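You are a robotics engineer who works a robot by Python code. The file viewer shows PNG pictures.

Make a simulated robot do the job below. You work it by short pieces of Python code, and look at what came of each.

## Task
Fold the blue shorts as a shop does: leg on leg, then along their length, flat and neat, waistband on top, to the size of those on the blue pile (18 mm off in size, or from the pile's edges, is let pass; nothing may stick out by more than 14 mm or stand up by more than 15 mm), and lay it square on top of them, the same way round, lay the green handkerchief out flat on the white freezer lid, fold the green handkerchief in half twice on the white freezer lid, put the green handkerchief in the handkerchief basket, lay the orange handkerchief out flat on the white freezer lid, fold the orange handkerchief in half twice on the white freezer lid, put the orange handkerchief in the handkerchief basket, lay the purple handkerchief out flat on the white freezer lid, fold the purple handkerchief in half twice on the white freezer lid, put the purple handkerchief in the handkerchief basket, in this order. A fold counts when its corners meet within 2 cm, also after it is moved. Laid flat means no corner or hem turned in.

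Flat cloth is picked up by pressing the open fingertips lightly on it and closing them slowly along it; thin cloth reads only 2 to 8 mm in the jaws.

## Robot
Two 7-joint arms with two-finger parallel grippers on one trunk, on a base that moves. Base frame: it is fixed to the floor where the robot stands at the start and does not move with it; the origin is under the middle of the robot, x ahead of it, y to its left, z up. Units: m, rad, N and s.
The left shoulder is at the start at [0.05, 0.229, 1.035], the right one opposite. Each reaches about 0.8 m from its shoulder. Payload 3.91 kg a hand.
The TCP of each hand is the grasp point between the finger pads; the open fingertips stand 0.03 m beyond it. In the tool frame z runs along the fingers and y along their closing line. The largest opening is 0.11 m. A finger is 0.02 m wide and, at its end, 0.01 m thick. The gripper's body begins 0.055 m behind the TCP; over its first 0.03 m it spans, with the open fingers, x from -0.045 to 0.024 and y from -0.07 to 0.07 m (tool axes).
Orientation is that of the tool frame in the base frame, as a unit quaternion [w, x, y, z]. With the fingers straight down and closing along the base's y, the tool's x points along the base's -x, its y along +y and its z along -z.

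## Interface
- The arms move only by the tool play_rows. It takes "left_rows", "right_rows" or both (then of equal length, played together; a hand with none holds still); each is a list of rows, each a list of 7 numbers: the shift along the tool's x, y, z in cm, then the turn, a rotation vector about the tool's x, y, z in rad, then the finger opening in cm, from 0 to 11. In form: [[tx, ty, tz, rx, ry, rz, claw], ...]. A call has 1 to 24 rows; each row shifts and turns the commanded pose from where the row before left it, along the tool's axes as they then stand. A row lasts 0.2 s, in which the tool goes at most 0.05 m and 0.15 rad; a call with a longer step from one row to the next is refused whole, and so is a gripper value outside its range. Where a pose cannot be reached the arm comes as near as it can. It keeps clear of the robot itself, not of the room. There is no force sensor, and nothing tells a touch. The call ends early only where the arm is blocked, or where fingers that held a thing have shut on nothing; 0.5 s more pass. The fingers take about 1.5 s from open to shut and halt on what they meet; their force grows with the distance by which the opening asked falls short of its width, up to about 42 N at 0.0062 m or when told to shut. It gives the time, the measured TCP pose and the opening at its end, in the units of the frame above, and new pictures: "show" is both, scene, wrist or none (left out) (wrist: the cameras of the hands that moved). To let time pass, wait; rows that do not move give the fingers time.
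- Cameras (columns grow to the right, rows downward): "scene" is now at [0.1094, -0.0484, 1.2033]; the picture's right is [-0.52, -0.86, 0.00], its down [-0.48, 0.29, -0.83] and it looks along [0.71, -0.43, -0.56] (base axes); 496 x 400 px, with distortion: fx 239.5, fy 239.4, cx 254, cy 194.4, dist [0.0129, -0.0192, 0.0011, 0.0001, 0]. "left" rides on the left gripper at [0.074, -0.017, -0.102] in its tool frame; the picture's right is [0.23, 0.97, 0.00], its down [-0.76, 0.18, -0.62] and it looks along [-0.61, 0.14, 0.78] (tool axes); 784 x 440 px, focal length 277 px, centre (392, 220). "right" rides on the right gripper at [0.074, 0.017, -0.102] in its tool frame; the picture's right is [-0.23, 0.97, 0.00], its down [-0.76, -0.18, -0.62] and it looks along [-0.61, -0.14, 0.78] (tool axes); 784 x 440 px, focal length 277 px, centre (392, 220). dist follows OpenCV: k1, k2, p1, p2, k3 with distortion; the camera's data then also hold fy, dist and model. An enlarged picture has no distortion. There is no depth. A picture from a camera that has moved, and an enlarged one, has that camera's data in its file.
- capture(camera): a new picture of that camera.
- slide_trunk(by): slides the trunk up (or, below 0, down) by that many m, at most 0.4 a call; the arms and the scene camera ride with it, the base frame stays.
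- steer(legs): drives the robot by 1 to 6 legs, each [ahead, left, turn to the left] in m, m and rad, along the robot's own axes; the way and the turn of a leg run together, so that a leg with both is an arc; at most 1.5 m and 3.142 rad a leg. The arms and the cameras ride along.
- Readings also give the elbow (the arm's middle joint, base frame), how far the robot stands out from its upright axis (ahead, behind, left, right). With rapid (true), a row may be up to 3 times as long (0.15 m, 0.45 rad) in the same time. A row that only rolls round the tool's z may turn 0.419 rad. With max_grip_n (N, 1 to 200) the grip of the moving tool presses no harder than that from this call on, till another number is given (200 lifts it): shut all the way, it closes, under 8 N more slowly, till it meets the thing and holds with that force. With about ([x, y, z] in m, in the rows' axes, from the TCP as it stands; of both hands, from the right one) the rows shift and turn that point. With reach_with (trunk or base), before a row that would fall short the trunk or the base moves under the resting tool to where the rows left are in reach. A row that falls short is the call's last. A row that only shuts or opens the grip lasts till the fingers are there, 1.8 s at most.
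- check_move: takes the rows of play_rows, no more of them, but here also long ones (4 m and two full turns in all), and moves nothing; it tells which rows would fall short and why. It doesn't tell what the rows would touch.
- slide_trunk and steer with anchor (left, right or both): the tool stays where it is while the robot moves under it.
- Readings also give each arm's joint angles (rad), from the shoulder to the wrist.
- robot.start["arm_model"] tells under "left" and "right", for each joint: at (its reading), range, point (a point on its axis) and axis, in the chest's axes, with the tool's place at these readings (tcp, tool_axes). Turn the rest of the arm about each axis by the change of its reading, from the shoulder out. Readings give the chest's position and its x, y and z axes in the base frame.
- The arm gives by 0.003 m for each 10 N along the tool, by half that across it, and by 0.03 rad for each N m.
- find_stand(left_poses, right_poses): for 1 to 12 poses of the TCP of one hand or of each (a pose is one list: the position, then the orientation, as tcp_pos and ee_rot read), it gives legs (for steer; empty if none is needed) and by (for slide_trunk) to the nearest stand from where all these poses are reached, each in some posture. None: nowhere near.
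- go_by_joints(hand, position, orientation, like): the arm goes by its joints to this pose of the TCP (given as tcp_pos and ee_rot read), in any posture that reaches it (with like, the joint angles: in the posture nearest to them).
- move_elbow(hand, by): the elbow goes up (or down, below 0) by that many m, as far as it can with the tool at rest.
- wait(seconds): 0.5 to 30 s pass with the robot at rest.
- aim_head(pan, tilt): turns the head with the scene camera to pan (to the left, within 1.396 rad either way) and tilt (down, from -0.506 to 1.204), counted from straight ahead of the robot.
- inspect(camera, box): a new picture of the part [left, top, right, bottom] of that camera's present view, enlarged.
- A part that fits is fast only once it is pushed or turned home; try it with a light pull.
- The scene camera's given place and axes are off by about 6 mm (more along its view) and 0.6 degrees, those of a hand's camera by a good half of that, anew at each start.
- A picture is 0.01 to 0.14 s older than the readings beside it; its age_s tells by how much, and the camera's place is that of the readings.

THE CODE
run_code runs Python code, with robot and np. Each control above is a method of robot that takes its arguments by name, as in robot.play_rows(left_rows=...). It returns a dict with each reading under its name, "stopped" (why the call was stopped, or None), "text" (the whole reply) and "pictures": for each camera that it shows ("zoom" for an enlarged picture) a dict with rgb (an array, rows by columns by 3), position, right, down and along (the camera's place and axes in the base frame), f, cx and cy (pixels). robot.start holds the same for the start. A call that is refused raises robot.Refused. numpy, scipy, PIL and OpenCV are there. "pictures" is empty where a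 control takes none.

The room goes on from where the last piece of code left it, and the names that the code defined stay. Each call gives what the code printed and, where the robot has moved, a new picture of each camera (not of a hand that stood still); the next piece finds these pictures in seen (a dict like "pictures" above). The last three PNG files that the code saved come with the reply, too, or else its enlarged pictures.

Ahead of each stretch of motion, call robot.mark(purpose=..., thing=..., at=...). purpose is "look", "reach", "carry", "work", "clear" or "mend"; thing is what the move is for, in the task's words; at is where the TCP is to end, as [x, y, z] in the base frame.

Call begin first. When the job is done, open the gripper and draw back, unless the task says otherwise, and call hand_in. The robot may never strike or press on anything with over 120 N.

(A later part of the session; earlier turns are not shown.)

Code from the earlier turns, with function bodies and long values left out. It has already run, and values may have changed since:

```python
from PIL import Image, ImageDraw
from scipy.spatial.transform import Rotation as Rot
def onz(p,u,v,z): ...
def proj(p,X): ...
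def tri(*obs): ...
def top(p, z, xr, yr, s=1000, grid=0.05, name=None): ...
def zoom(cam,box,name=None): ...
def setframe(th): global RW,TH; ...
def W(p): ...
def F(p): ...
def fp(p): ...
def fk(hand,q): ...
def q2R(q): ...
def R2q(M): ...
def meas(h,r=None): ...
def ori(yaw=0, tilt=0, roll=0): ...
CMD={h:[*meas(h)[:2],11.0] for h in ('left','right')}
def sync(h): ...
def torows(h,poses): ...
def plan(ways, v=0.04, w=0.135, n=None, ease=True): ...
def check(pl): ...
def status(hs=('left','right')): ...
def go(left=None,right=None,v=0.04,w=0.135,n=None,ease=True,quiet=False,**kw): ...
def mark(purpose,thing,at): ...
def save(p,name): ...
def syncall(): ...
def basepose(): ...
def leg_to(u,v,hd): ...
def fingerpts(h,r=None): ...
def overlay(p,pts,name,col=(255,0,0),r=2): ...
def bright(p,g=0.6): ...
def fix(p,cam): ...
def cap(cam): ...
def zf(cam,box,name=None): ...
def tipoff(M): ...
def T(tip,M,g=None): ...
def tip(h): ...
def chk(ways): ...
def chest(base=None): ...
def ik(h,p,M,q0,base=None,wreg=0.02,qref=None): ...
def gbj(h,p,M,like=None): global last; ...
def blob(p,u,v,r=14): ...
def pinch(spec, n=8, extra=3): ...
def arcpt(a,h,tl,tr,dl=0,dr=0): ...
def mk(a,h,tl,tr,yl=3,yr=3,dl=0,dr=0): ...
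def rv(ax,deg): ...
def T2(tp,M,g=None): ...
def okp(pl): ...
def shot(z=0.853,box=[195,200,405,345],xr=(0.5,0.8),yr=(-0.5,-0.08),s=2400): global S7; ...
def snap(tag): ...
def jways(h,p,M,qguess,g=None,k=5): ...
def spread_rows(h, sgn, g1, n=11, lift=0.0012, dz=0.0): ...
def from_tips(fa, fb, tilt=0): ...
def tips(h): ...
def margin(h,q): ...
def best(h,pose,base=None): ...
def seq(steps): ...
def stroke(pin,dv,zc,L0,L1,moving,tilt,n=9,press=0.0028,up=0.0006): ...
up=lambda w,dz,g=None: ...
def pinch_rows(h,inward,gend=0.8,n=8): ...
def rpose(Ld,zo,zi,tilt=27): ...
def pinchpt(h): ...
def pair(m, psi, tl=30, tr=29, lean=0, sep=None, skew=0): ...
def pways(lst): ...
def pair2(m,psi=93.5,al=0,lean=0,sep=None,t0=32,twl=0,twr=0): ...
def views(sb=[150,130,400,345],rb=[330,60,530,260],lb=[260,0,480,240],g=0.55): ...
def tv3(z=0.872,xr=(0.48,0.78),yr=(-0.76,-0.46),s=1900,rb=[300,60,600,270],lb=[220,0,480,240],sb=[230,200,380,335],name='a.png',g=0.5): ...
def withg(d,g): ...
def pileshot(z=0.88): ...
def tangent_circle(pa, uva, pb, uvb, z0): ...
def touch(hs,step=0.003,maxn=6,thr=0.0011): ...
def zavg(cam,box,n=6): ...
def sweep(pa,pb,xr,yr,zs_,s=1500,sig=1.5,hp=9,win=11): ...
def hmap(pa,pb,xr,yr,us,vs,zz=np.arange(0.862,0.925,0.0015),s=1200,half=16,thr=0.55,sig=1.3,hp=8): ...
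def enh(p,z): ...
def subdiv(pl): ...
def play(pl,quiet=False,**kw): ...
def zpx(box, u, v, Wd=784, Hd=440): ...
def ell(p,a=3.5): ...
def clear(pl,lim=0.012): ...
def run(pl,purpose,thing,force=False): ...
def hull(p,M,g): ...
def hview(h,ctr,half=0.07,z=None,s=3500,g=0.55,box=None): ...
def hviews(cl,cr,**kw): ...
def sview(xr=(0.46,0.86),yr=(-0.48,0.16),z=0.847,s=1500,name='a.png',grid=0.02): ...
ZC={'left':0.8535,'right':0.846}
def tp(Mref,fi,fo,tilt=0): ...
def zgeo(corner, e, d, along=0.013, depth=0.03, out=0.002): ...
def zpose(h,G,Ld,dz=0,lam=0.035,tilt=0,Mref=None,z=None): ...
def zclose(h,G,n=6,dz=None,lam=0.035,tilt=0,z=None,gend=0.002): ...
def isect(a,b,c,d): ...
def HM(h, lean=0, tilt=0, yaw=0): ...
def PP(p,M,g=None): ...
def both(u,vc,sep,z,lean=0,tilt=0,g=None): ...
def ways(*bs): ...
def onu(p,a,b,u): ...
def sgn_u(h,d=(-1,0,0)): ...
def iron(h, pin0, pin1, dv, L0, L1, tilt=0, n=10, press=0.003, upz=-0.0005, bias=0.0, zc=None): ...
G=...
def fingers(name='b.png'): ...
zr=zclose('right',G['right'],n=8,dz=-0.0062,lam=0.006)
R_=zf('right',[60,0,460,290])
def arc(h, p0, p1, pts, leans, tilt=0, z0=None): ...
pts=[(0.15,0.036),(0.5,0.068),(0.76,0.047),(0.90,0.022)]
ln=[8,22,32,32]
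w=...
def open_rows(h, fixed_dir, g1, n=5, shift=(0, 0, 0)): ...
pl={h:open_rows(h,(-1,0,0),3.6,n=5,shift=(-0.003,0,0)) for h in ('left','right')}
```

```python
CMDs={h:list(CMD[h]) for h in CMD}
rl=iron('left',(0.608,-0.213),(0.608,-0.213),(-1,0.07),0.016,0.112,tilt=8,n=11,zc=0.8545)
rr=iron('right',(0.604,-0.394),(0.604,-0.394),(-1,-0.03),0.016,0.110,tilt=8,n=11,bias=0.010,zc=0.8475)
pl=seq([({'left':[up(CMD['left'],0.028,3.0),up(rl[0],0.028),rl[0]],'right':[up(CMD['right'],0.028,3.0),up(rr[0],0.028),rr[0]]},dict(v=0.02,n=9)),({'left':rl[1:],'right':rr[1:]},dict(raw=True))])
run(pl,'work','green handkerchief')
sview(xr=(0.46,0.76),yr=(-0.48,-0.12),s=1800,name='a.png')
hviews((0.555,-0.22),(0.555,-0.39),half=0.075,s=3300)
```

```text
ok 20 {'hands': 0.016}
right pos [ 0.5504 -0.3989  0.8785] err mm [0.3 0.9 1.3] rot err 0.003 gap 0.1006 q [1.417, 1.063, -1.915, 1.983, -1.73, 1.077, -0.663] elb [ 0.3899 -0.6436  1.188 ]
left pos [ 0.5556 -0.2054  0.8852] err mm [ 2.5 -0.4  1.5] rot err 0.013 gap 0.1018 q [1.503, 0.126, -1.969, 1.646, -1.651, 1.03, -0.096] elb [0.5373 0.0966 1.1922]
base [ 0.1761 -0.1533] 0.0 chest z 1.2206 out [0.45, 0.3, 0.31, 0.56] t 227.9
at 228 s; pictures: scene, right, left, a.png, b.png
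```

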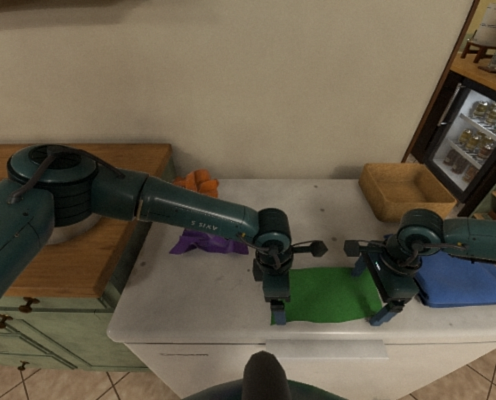

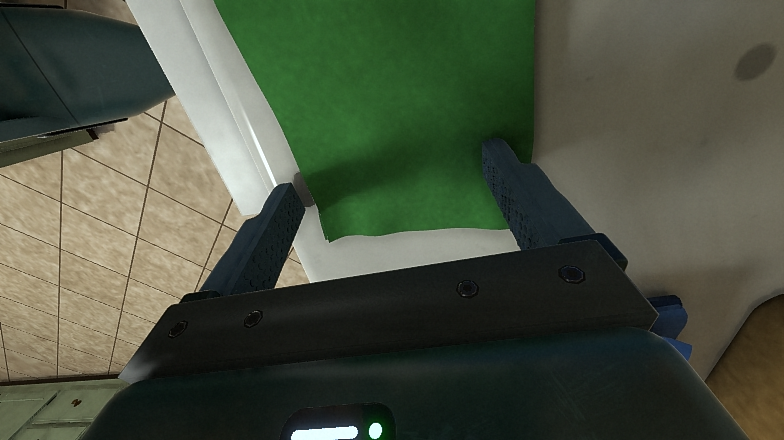

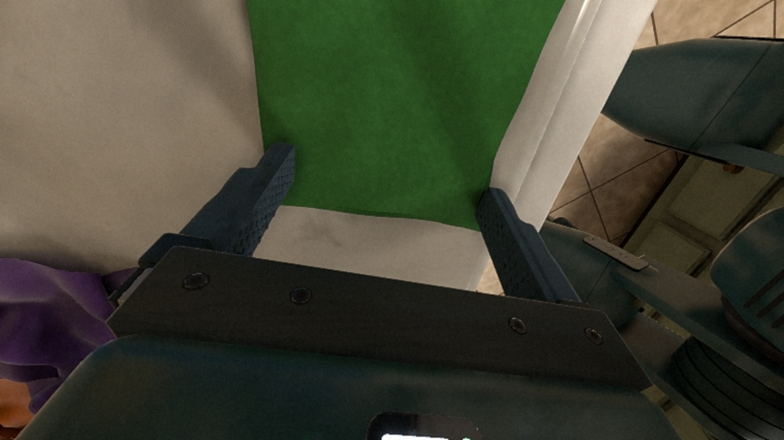

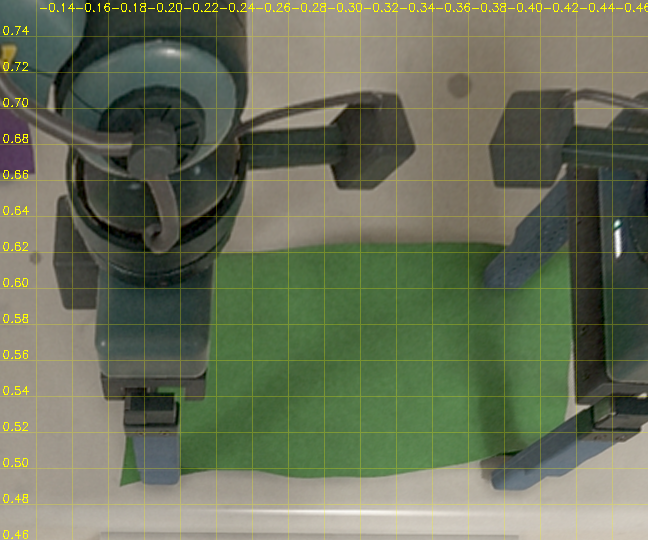

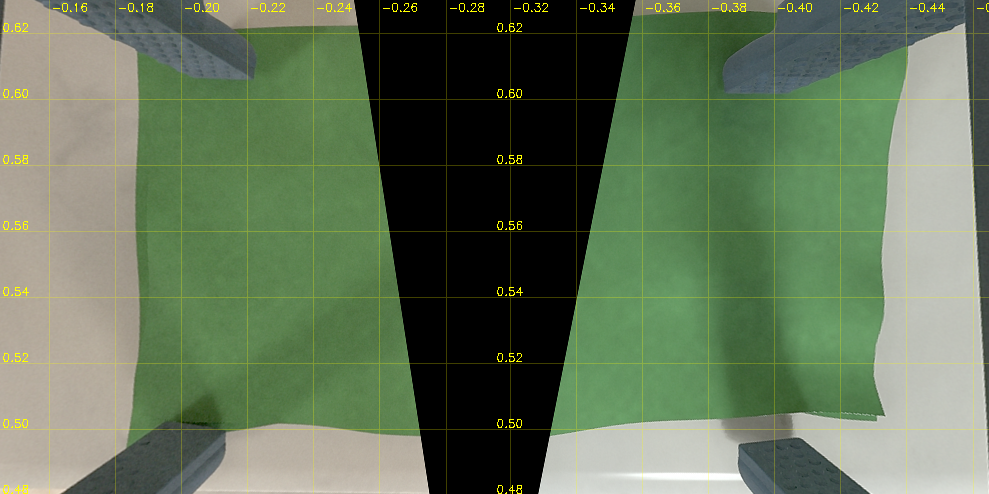

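```python
L_=zf('left',[380,150,530,260]);save(bright(L_,0.45),'a.png')
L2=zf('left',[250,150,400,260]);save(bright(L2,0.45),'b.png')
S=zf('scene',[262,295,322,335]);save(bright(S,0.45),'c.png')
```

```text
at 228 s; pictures: a.png, b.png, c.png
```

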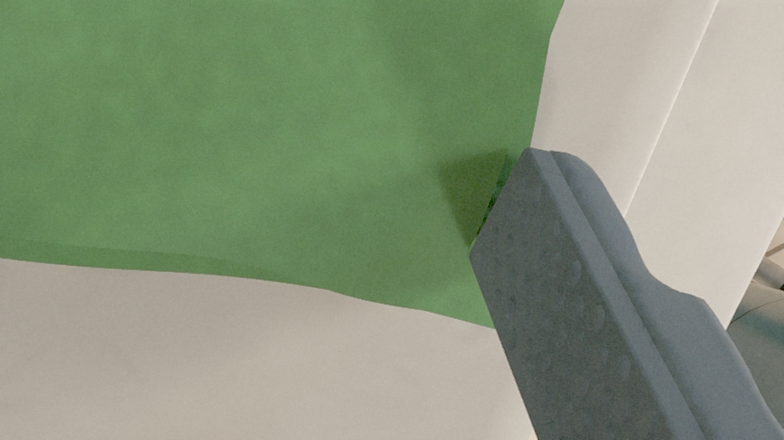

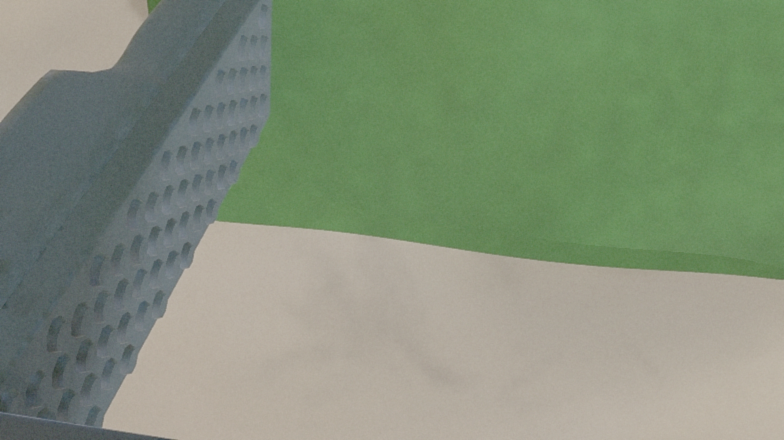

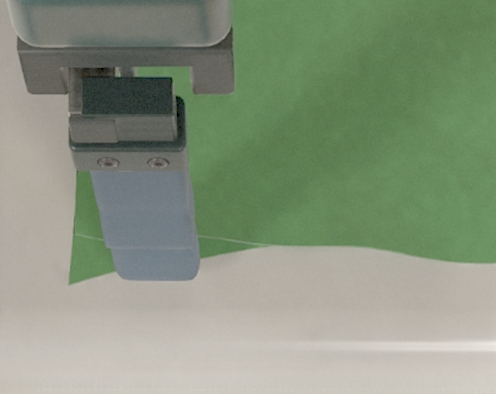

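```python
rl=iron('left',(0.608,-0.213),(0.608,-0.213),(-1,0.07),0.112,0.102,tilt=8,n=2,zc=0.8545)
cl=rl[-1];cr=CMD['right']
parkL=PP((0.56,-0.06,0.97),HM('left'),3.0)
hovR=PP((0.56,-0.31,0.847+0.06),ori(0),5.5)
pl=seq([({'left':rl[1:],'right':[up(cr,0.002),up(cr,0.012)]},dict(raw=True)),({'left':[up(cl,0.03,9.0),parkL],'right':[up(cr,0.045,9.0),hovR]},dict(v=0.03))])
run(pl,'clear','green handkerchief')
robot.wait(seconds=0.5)
sview(xr=(0.46,0.70),yr=(-0.48,-0.14),s=2200,name='a.png')
S=zf('scene',[262,295,322,335]);save(bright(S,0.45),'c.png')
R_=cap('right');R_=zf('right',[150,0,650,280]);top(bright(R_,0.55),0.847,(0.47,0.66),(-0.46,-0.16),s=2500,grid=0.02,name='b.png');
```

```text
ok 16 {'hands': 0.028}
right pos [ 0.5598 -0.3095  0.9372] err mm [-0.2  0.5  0.2] rot err 0.004 gap 0.0539 q [1.491, 0.773, -1.794, 2.04, -1.752, 1.351, 1.295] elb [ 0.4602 -0.5838  1.1969]
left pos [ 0.5604 -0.0596  0.9991] err mm [ 0.4  0.4 -0.9] rot err 0.003 gap 0.0302 q [1.812, 0.545, -1.944, 2.012, -1.487, 1.258, -0.152] elb [0.4968 0.2212 1.2791]
base [ 0.176  -0.1533] 0.0 chest z 1.2203 out [0.48, 0.3, 0.44, 0.5] t 231.7
at 232 s; pictures: scene, right, left, a.png, c.png, b.png
```

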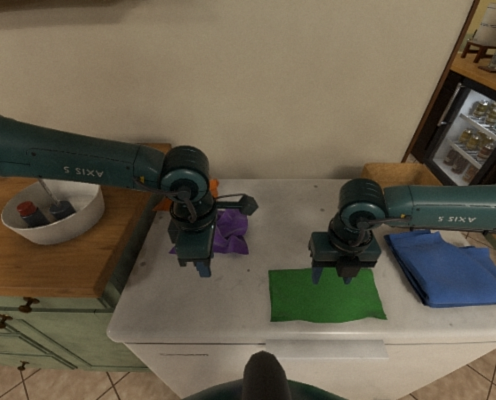

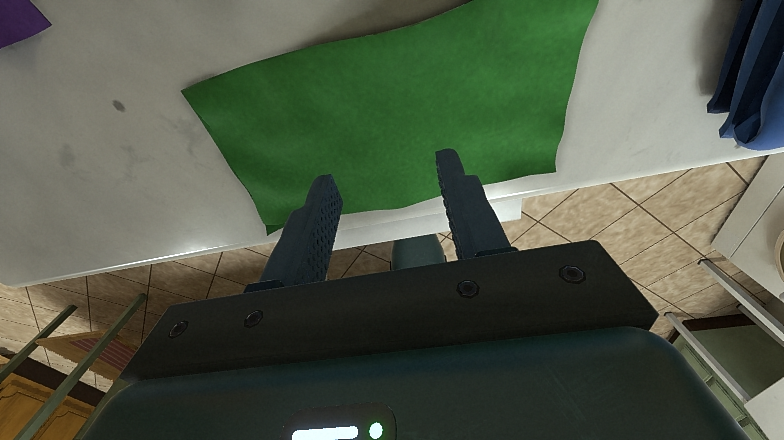

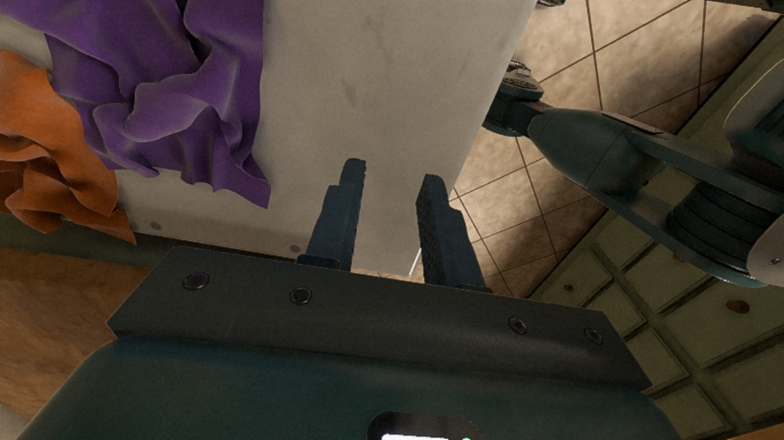

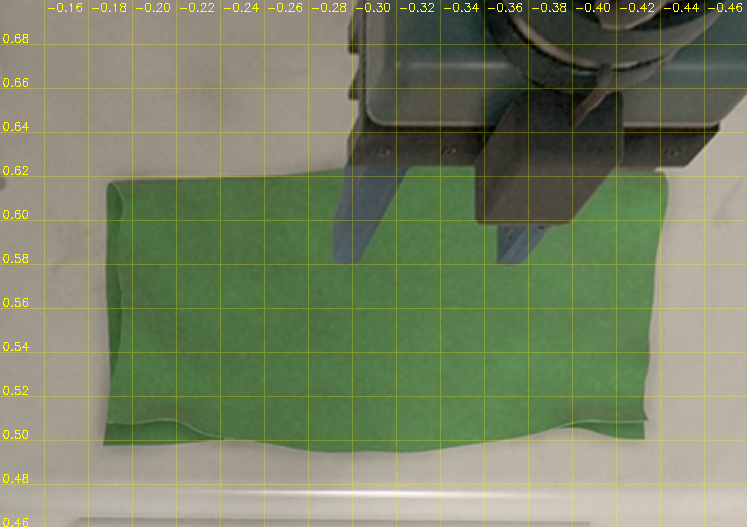

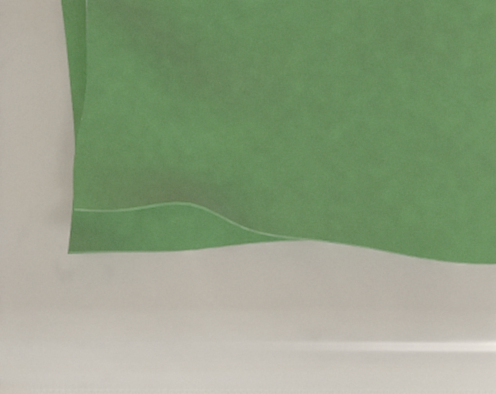

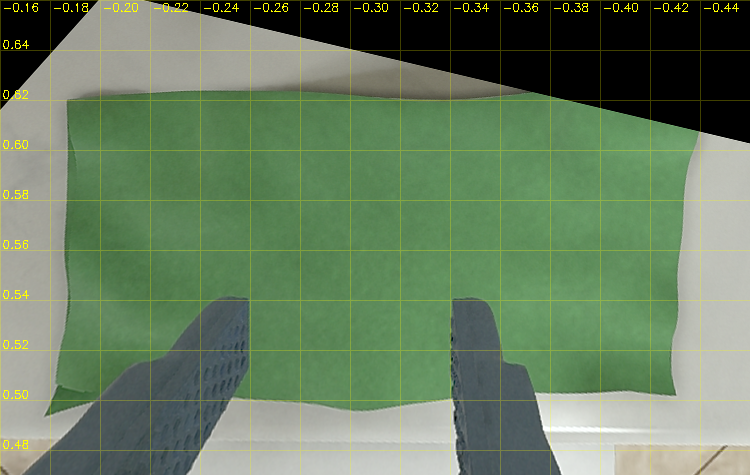

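```python
def spose(h,c,M,g,z,bias):
    # symmetric top pinch; bias>0 lowers the +y finger
    M2=M@Rot.from_euler('x',bias).as_matrix()
    return (np.array([c[0],c[1],z])+tipoff(M2),M2,g)
M=ori(-2);print((M@Rot.from_euler('x',0.01).as_matrix())[:,1])
C2=(0.558,-0.309)
P=spose('right',C2,M,5.4,0.8425,0.009)
rows=[spose('right',C2,M,g,0.8425-0.00002*i,0.009) for i,g in enumerate(np.linspace(5.4,0,11)[1:])]
pl=seq([({'right':[up(P,0.015),P]},dict(v=0.016)),({'right':rows[:4]},dict(raw=True))])
run(pl,'reach','green handkerchief');print(tips('right'))
sview(xr=(0.46,0.70),yr=(-0.48,-0.14),s=2200,name='a.png')
R_=zf('right',[240,60,540,260]);save(bright(R_,0.6),'b.png')
```

```text
[-0.0349 -0.9993 -0.01  ]
ok 9 {'hands': 0.098}
right pos [ 0.5583 -0.3087  0.8764] err mm [0.3 0.6 4. ] rot err 0.007 gap 0.031 q [1.384, 0.738, -1.866, 1.965, -1.876, 1.239, 1.33] elb [ 0.4627 -0.5756  1.1681]
base [ 0.1761 -0.1533] 0.0 chest z 1.2191 out [0.48, 0.3, 0.44, 0.49] t 235.3
(array([ 0.5591, -0.2881,  0.8465]), array([ 0.5577, -0.3291,  0.8463]))
at 235 s; pictures: scene, right, a.png, b.png
```

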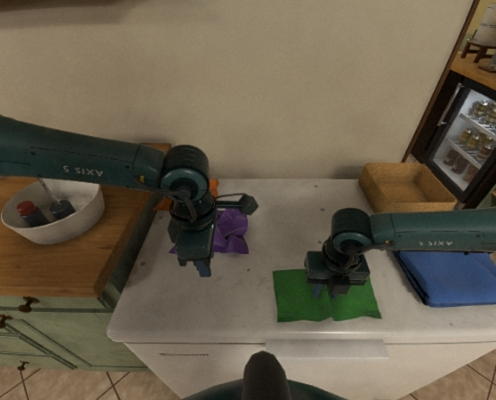

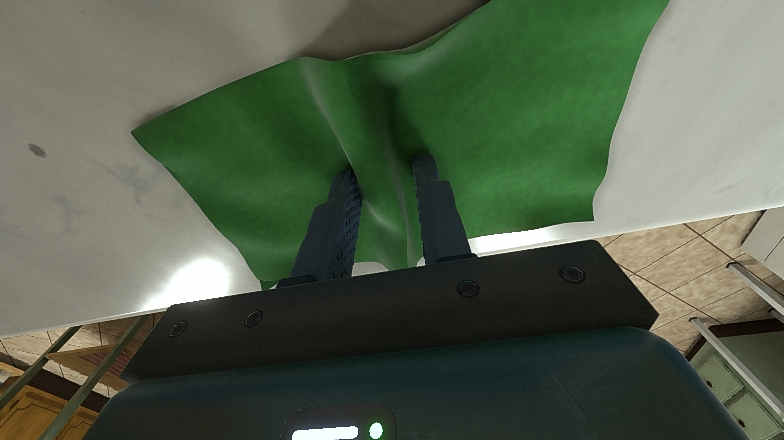

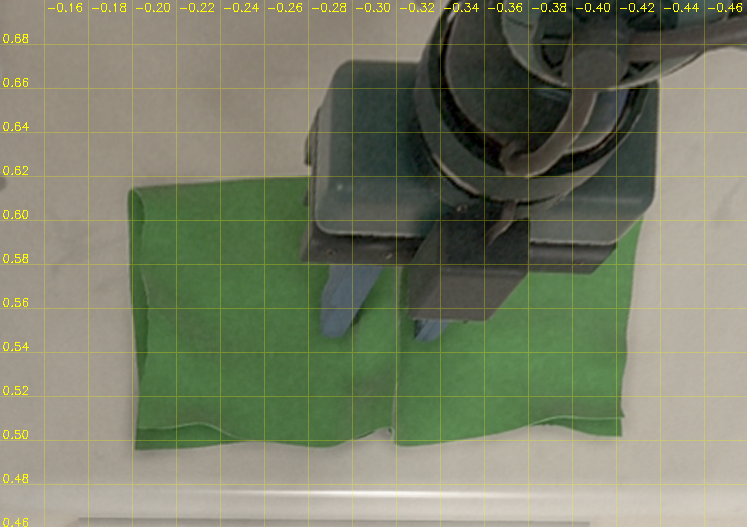

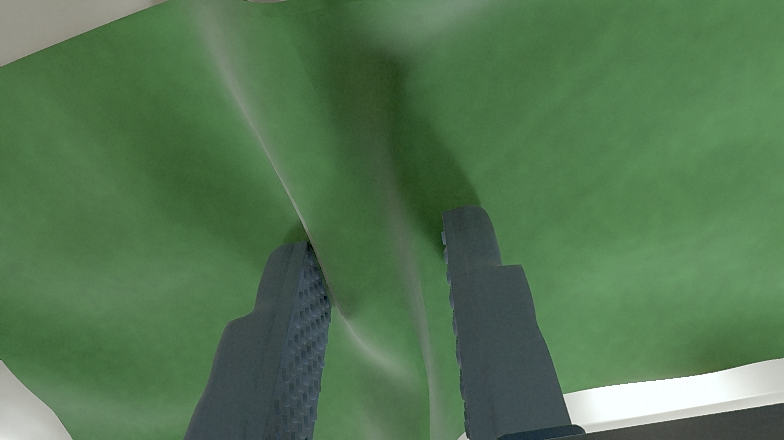

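```python
mark('reach','green handkerchief',rows[-1][0]);play({'right':rows[4:]});print(tips('right'))
sview(xr=(0.46,0.70),yr=(-0.48,-0.14),s=2200,name='a.png')
R_=zf('right',[240,20,540,260]);save(bright(R_,0.6),'b.png')
```

```text
right pos [ 0.5584 -0.3086  0.8764] err mm [0.4 0.7 4.1] rot err 0.008 gap 0.0104 q [1.382, 0.738, -1.864, 1.963, -1.876, 1.239, 1.333] elb [ 0.4627 -0.5756  1.1681]
base [ 0.176  -0.1533] 0.0 chest z 1.2191 out [0.48, 0.3, 0.44, 0.49] t 237.7
(array([ 0.5589, -0.2983,  0.8464]), array([ 0.5581, -0.3187,  0.8464]))
at 238 s; pictures: scene, right, a.png, b.png
```

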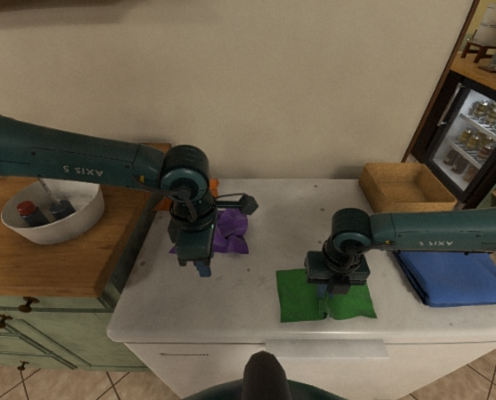

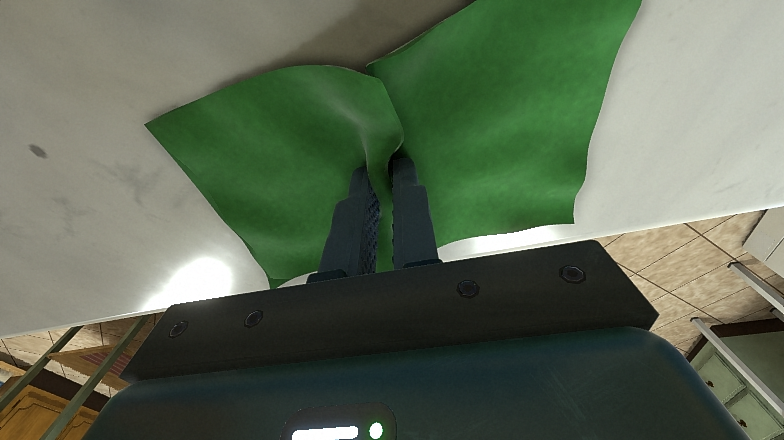

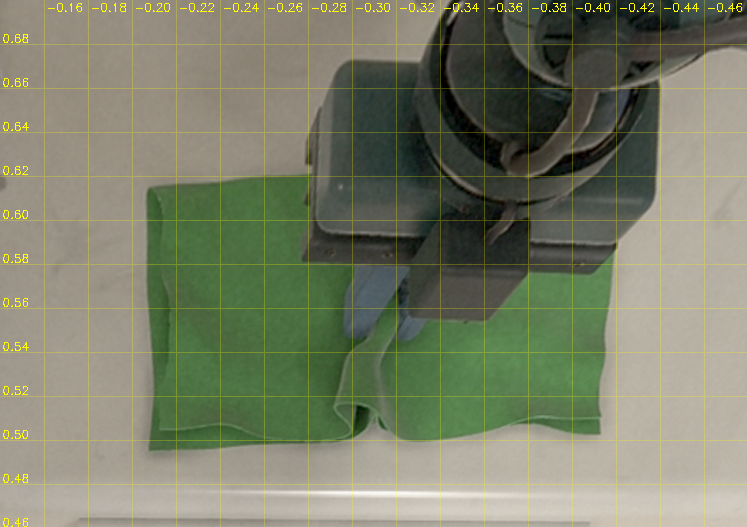

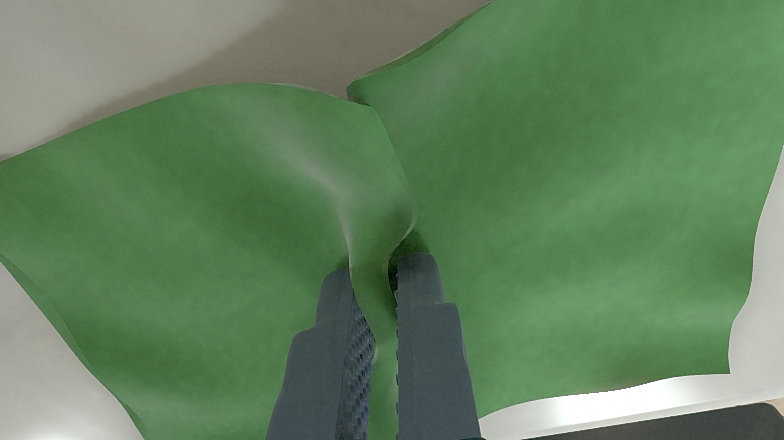

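```python
c=CMD['right']
pl=plan({'right':[up(c,0.02),(c[0]+np.array([0.01,0,0.135]),c[1],0.0)]},v=0.018)
run(pl,'work','green handkerchief')
robot.wait(seconds=0.5)
S=zf('scene',[280,200,400,320]);save(bright(S,0.55),'a.png')
R_=zf('right',[240,0,540,260]);save(bright(R_,0.6),'b.png')
```

```text
ok 8 {'hands': 0.075}
right pos [ 0.5678 -0.3087  1.0079] err mm [-0.1  0.5  0.6] rot err 0.006 gap 0.0104 q [1.616, 0.794, -1.698, 2.059, -1.587, 1.463, 1.302] elb [ 0.4566 -0.5885  1.2281]
base [ 0.176  -0.1533] 0.0 chest z 1.2198 out [0.49, 0.3, 0.44, 0.5] t 239.7
at 240 s; pictures: scene, right, a.png, b.png
```

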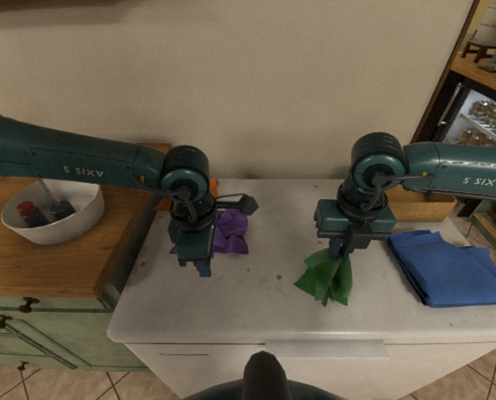

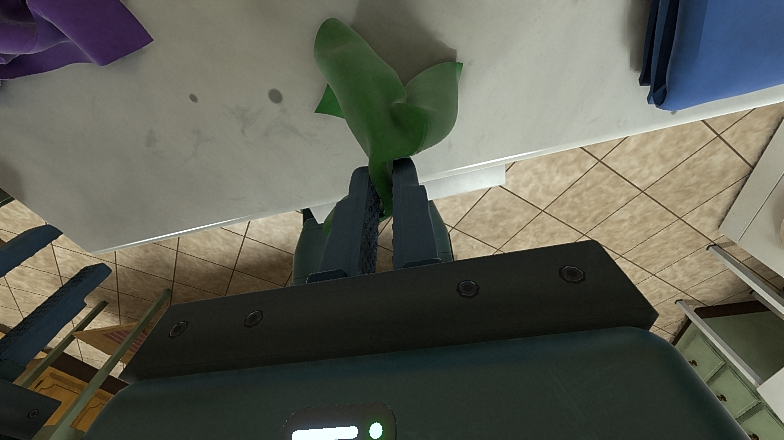

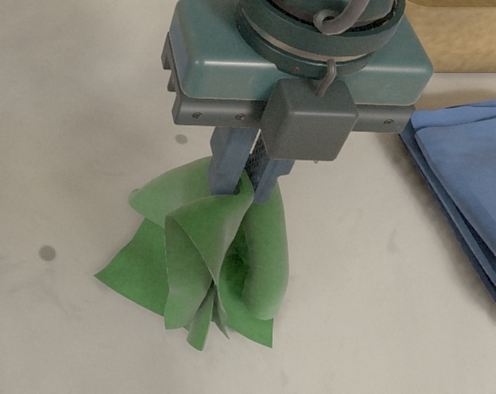

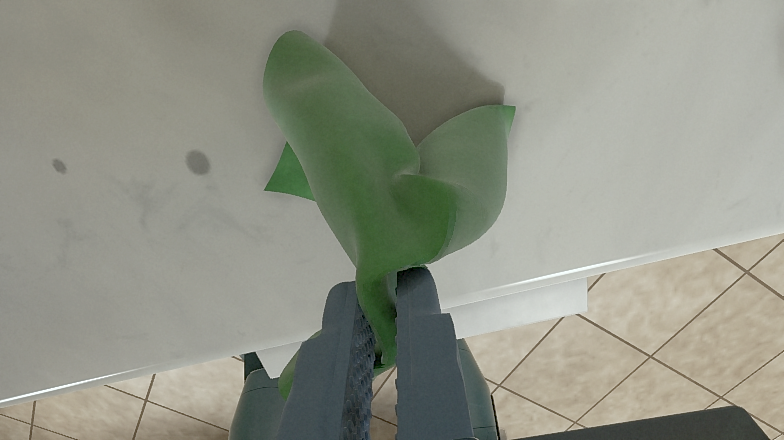

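```python
S=zf('scene',[288,240,368,312]);save(bright(S,0.5),'a.png')
R_=zf('right',[290,5,490,190]);save(bright(R_,0.55),'b.png')
R2=zf('right',[280,150,480,280]);save(bright(R2,0.45),'c.png')
print(tips('right'))
```

```text
(array([ 0.5683, -0.2983,  0.978 ]), array([ 0.5675, -0.3187,  0.9778]))
at 240 s; pictures: a.png, b.png, c.png
```

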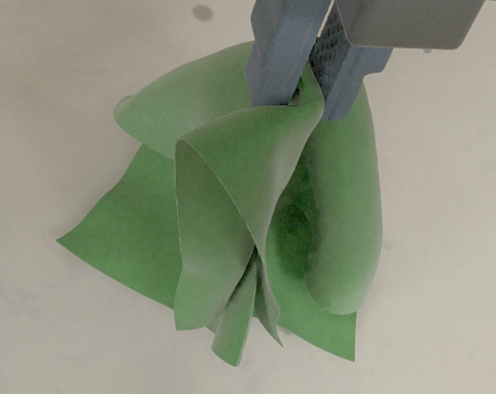

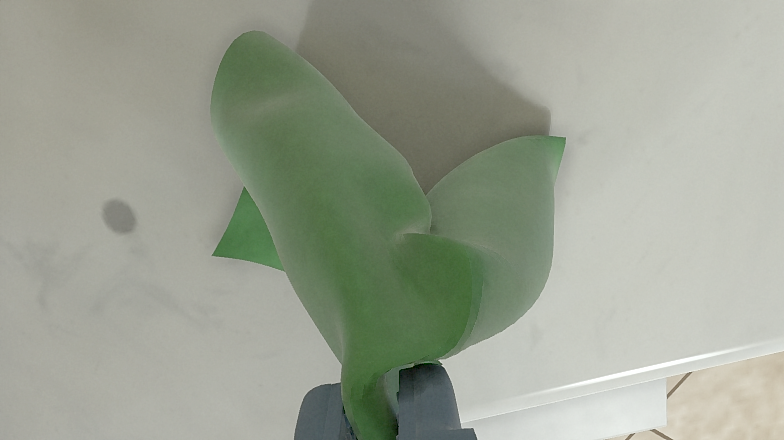

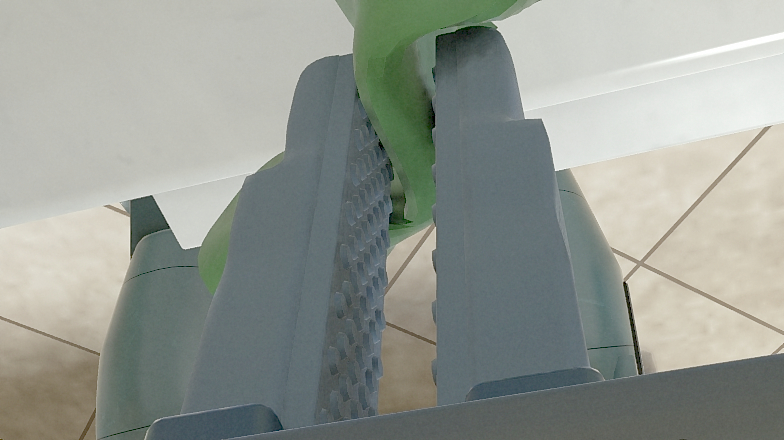

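```python
print(tri((S,57,240),(R_,213,255)))
print(tri((S,355,361),(R_,565,137)))
print(tri((S,115,112),(R_,250,32)))
print(tri((S,141,144),(R_,245,187)))
print(tri((S,335,313),(R_,550,150)))
for a in [(57,240),(355,361),(178,329),(237,366),(283,346)]: print(a,onz(S,*a,0.847).round(3))
print(onz(R_,565,137,0.846),onz(R_,213,255,0.846))
```

```text
(array([ 0.5809, -0.2428,  0.85  ]), [0.0025, 0.0025])
(array([ 0.5673, -0.391 ,  0.7602]), [0.0005, 0.0005])
(array([ 0.6434, -0.2811,  0.8471]), [0.001, 0.001])
(array([ 0.6047, -0.2759,  0.887 ]), [0.004, 0.004])
(array([ 0.5724, -0.3765,  0.7961]), [0.0016, 0.0016])
(57, 240) [ 0.581 -0.245  0.847]
(355, 361) [ 0.529 -0.358  0.847]
(178, 329) [ 0.542 -0.29   0.847]
(237, 366) [ 0.527 -0.31   0.847]
(283, 346) [ 0.535 -0.331  0.847]
[ 0.5855 -0.3765  0.846 ] [ 0.5813 -0.2392  0.846 ]
at 240 s; pictures: none, as the robot has not moved
```

```python
M=CMD['right'][1]
w={'right':[PP((0.65,-0.31,0.965),M,0.0),PP((0.735,-0.31,0.885),M,0.0)]}
pl=plan(w,v=0.025)
e=pl['right'][-1]
pl['right']+=[up(e,0.002,1.8),up(e,0.008,3.5),up(e,0.03,4.0),up(e,0.06,4.0)]
run(pl,'mend','green handkerchief')
robot.wait(seconds=0.5)
sview(xr=(0.46,0.80),yr=(-0.48,-0.14),s=2000,name='a.png');
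```

```text
ok 12 {'hands': 0.075}
right pos [ 0.7343 -0.3103  0.9758] err mm [-0.7  0.   0.8] rot err 0.004 gap 0.0403 q [1.545, 0.483, -1.696, 1.274, -1.55, 1.424, 0.82] elb [ 0.5091 -0.5086  1.2071]
base [ 0.176  -0.1533] 0.0 chest z 1.2165 out [0.66, 0.3, 0.44, 0.42] t 243.2
at 244 s; pictures: scene, right, a.png
```

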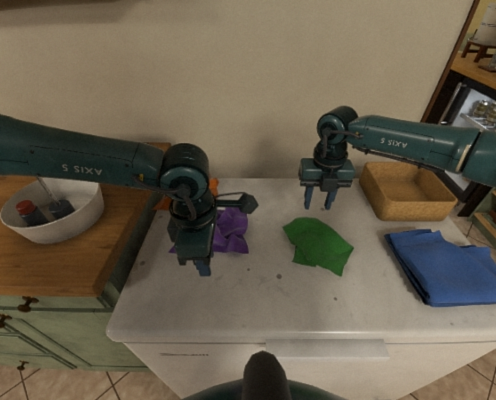

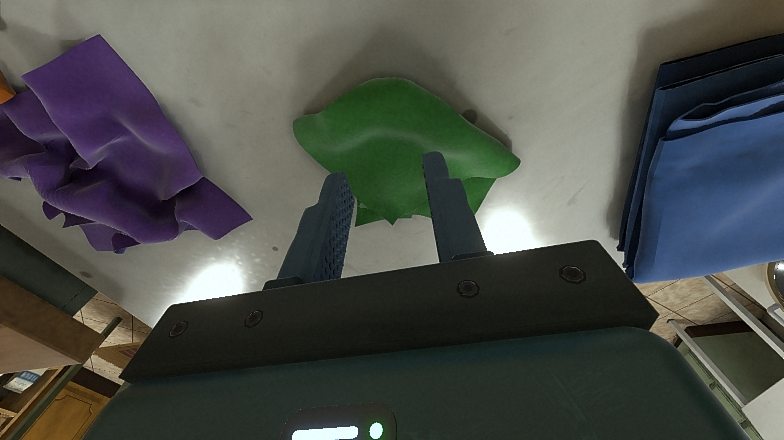

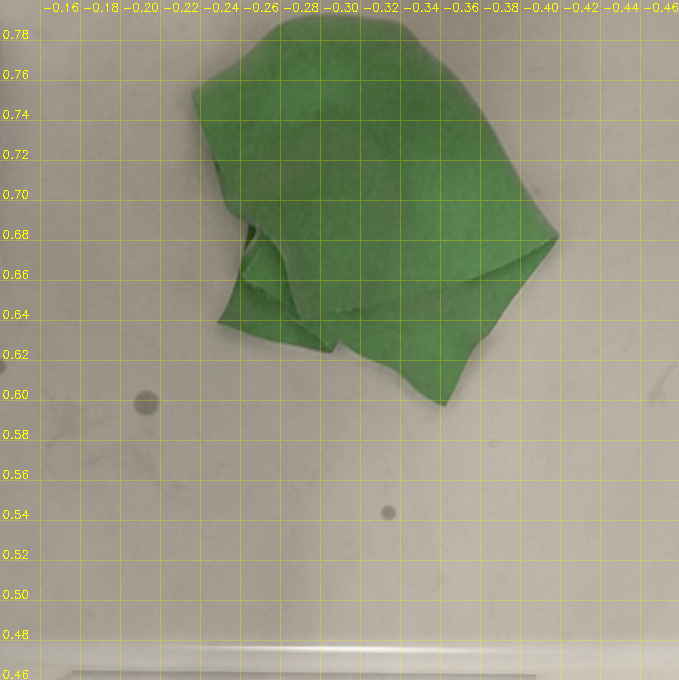

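```python
S=zf('scene',[278,212,358,280]);save(bright(S,0.45),'a.png')
R_=zf('right',[280,65,530,240]);save(bright(R_,0.5),'b.png')
S2=zf('scene',[286,238,336,278]);save(bright(S2,0.4),'c.png')
```

```text
at 244 s; pictures: a.png, b.png, c.png
```

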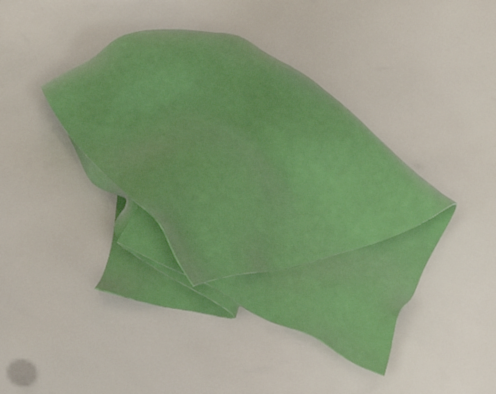

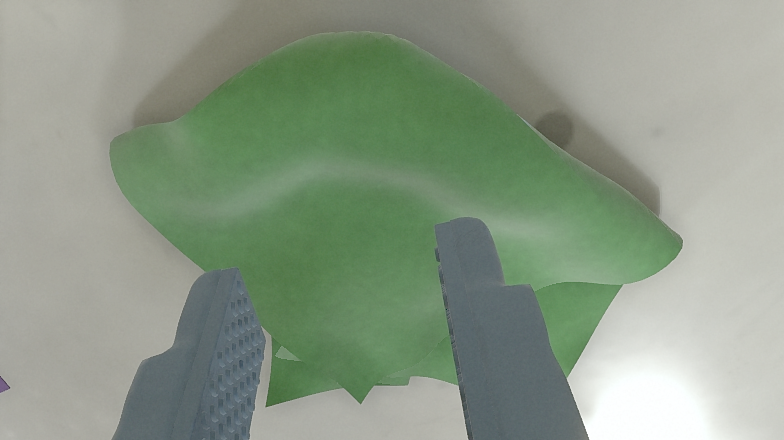

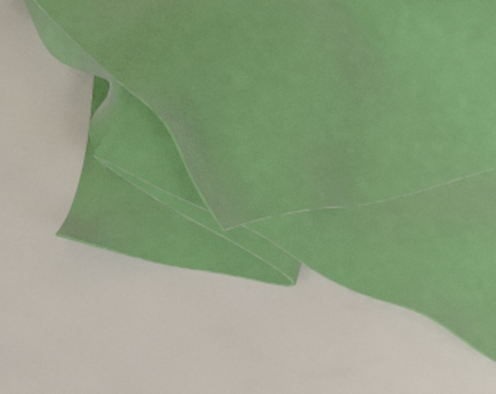

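```python
BIAS={'left':0.0,'right':0.009}
def cpose(h,inn,d,Ld,z,Mref,tilt=0,bias=None):
    # inner fingertip centre at inn, outer one Ld back along d; bias>0 lowers the +y finger
    bias=BIAS[h] if bias is None else bias
    inn=np.array(inn,float);d=np.array(d,float)/np.linalg.norm(d);zz=z+0.009*abs(np.sin(np.radians(tilt)))
    p,M,g=tp(Mref,(*inn,zz),(*(inn-d*Ld),zz),tilt)
    c=p+0.03*M[:,2];M2=M@Rot.from_euler('x',bias).as_matrix()
    return (c-0.03*M2[:,2],M2,g)
def crows(h,inn,d,L0,z,Mref,n=8,tilt=0,bias=None,move=0.0):
    # close; the inner finger stays (move=0) or takes that share of the travel
    d=np.array(d,float)/np.linalg.norm(d);out=[]
    for i in range(1,n+1):
        Ld=L0+(0.01-L0)*i/n;p,M,g=cpose(h,np.array(inn)-d*move*(L0-Ld),d,max(Ld,0.012),z-0.00002*i,Mref,tilt,bias);out.append((p,M,(Ld-0.01)*100))
    return out
C2=np.array([0.600,-0.358]);d2=np.array([0.985,0.17])
P=cpose('right',C2+d2*0.051,d2,0.048,0.8465-0.0045,HM('right'))
pl=plan({'right':[up(P,0.035)]},v=0.035)
run(pl,'reach','green handkerchief')
Image.fromarray(hview('right',(0.62,-0.35),half=0.07,s=4000)).save('b.png')
```

```text
ok 14 {'hands': 0.103}
right pos [ 0.6262 -0.3532  0.9075] err mm [-0.7  0.2  0.5] rot err 0.006 gap 0.0371 q [1.475, 0.775, -1.831, 1.761, -1.703, 1.267, -0.726] elb [ 0.4594 -0.5842  1.191 ]
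base [ 0.176  -0.1533] 0.0 chest z 1.2185 out [0.51, 0.3, 0.44, 0.5] t 247.1
at 247 s; pictures: scene, right, b.png
```

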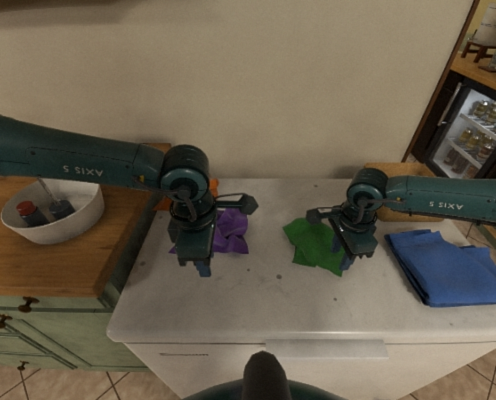

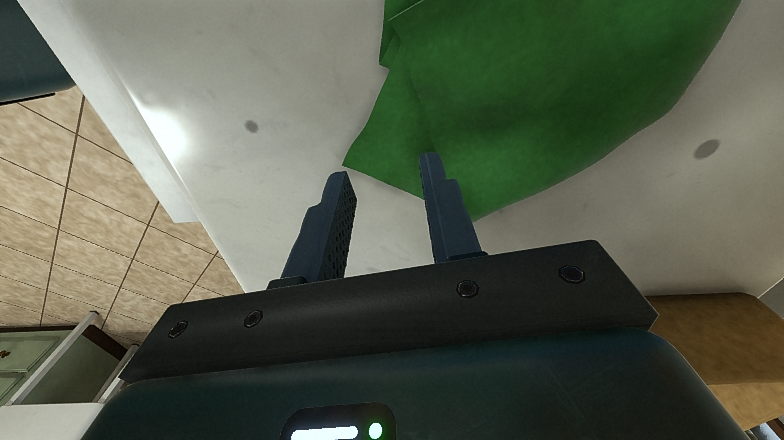

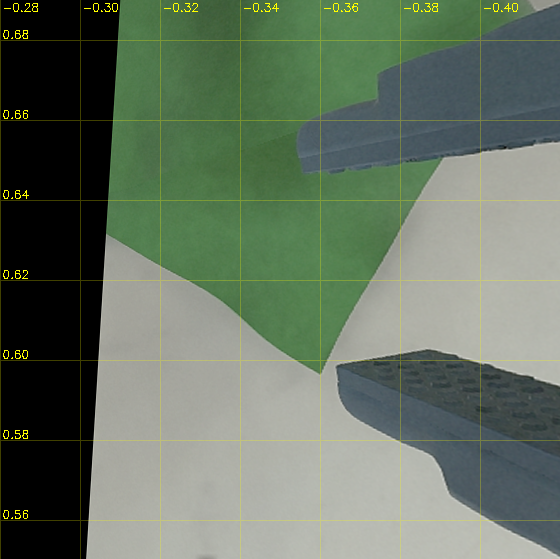

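```python
C2=np.array([0.5965,-0.360]);inn=C2+d2*0.048
P=cpose('right',inn,d2,0.045,0.8462-0.0045,HM('right'))
rows=crows('right',inn,d2,0.045,0.8462-0.0045,HM('right'),n=8)
pl=seq([({'right':[up(P,0.012),P]},dict(v=0.013)),({'right':rows[:4]},dict(raw=True))])
run(pl,'reach','green handkerchief')
R_=zf('right',[285,90,485,230]);save(bright(R_,0.55),'b.png')
```

```text
ok 7 {'hands': 0.123}
right pos [ 0.6307 -0.3533  0.8753] err mm [0.2 0.8 3.7] rot err 0.004 gap 0.0154 q [1.41, 0.742, -1.845, 1.689, -1.738, 1.211, -0.75] elb [ 0.4631 -0.5765  1.1749]
base [ 0.176  -0.1533] 0.0 chest z 1.2186 out [0.52, 0.3, 0.44, 0.49] t 248.7
at 249 s; pictures: scene, right, b.png
```

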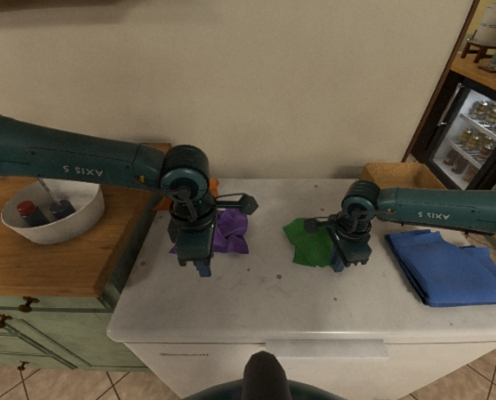

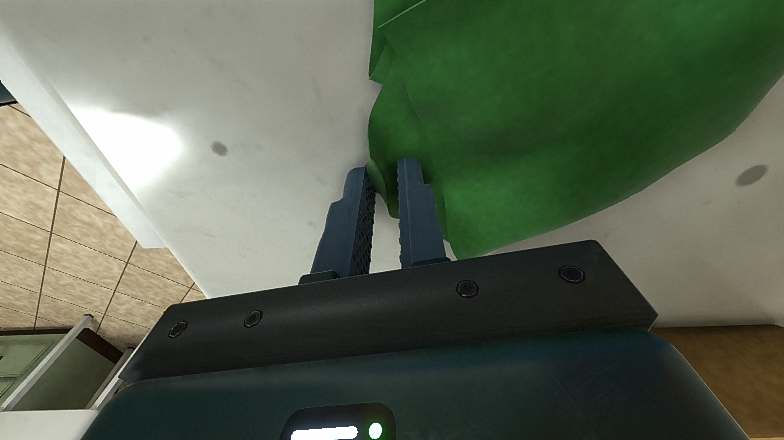

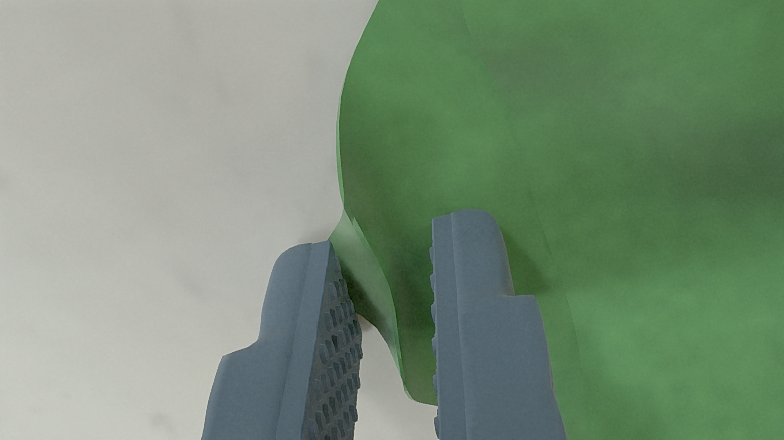

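```python
mark('reach','green handkerchief',rows[-1][0]);play({'right':rows[4:]})
if meas('right')[2]>0.001:
    w={'right':[PP((0.632,-0.365,0.868),HM('right',yaw=12),0.0),PP((0.60,-0.455,0.872),HM('right',yaw=25),0.0)],
       'left':[PP((0.58,-0.11,0.95),HM('left',yaw=-10),3.5),PP((0.63,-0.215,0.905),HM('left',yaw=-30),3.5)]}
    pl=plan(w,v=0.02);run(pl,'work','green handkerchief')
    sview(xr=(0.50,0.80),yr=(-0.48,-0.14),s=2000,name='a.png')
    Image.fromarray(hview('left',(0.64,-0.25),half=0.07,s=4000)).save('b.png')
```

```text
right pos [ 0.6385 -0.3522  0.8753] err mm [0.4 0.7 3.8] rot err 0.004 gap 0.002 q [1.408, 0.724, -1.838, 1.653, -1.723, 1.213, -0.775] elb [ 0.4667 -0.5719  1.1741]
base [ 0.176  -0.1533] 0.0 chest z 1.2186 out [0.52, 0.3, 0.44, 0.49] t 250.1
ok 10 {'hands': 0.032}
right pos [ 0.5999 -0.4546  0.9023] err mm [-0.1  0.4  0.3] rot err 0.008 gap 0.002 q [1.477, 1.068, -1.869, 1.843, -1.726, 1.215, -1.194] elb [ 0.3908 -0.6432  1.1991]
left pos [ 0.6303 -0.2146  0.9335] err mm [ 0.3  0.4 -1.5] rot err 0.002 gap 0.036 q [1.573, 0.0, -1.895, 1.323, -1.489, 1.255, -0.78] elb [0.5384 0.0567 1.214 ]
base [ 0.176  -0.1533] 0.0 chest z 1.2202 out [0.52, 0.3, 0.3, 0.56] t 252.6
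at 253 s; pictures: scene, right, left, a.png, b.png
```

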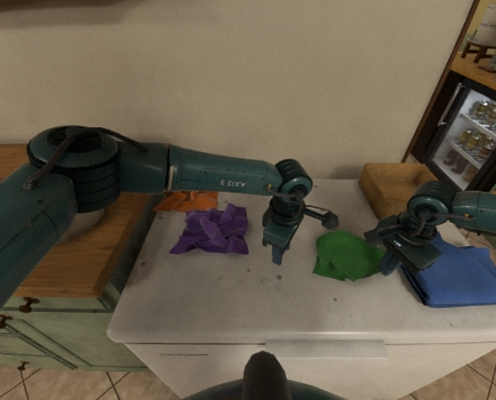

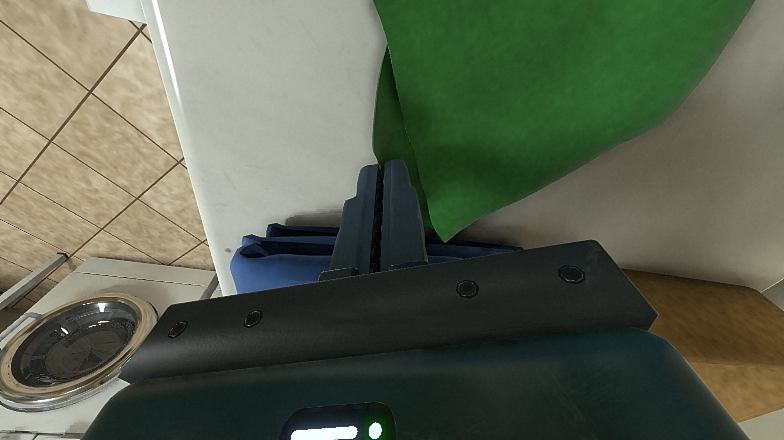

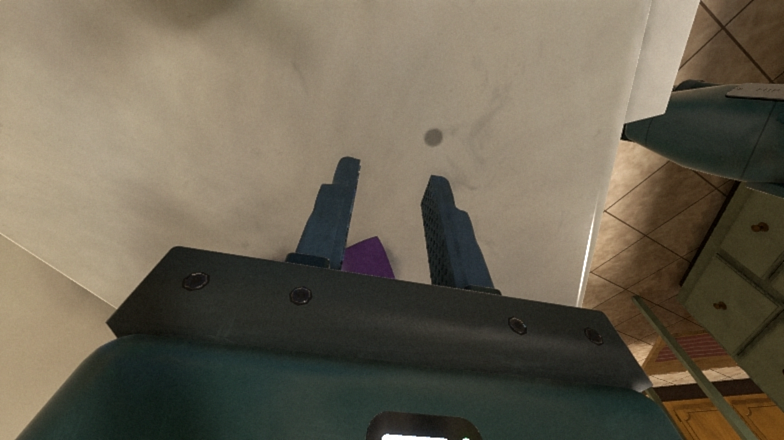

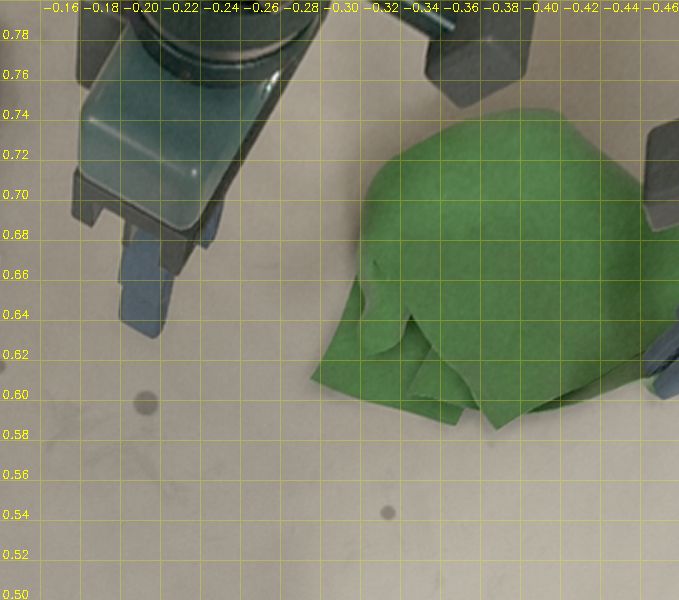

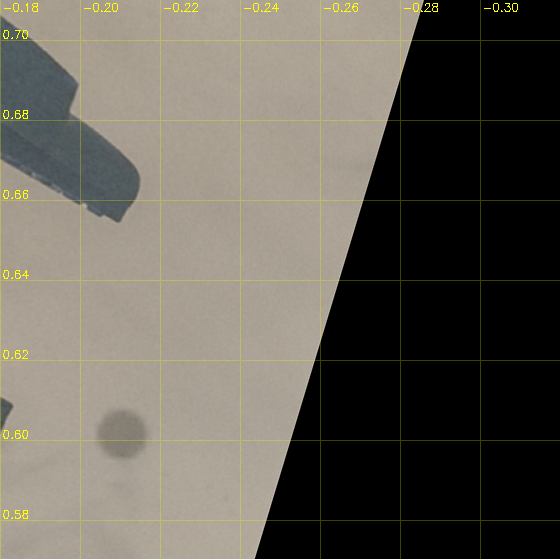

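```python
S=zf('scene',[305,245,365,293]);save(bright(S,0.45),'a.png')
C1=np.array([0.614,-0.291]);d1=np.array([0.5,-0.866])
Ml=ori(-150)
Pl=cpose('left',C1+np.array([0.004,-0.017]),d1,0.045,0.8535-0.003,Ml)
for yaw,tilt in [(25,0),(0,0),(0,15),(-20,15),(-20,0),(0,25)]:
    pr=PP((0.60,-0.455,0.875),HM('right',yaw=yaw,tilt=tilt),0.0)
    pl=plan({'left':[up(Pl,0.03),Pl],'right':[pr,pr]},v=0.03)
    print(yaw,tilt,okp(pl),clear(pl))
```

```text
25 0 ok {'hands': 0.005}
0 0 ok {'hands': 0.001}
0 15 ok {'hands': 0.02}
-20 15 ok {'hands': 0.014}
-20 0 ok {'hands': -0.001}
0 25 ok {'hands': 0.034}
at 253 s; pictures: scene, a.png
```

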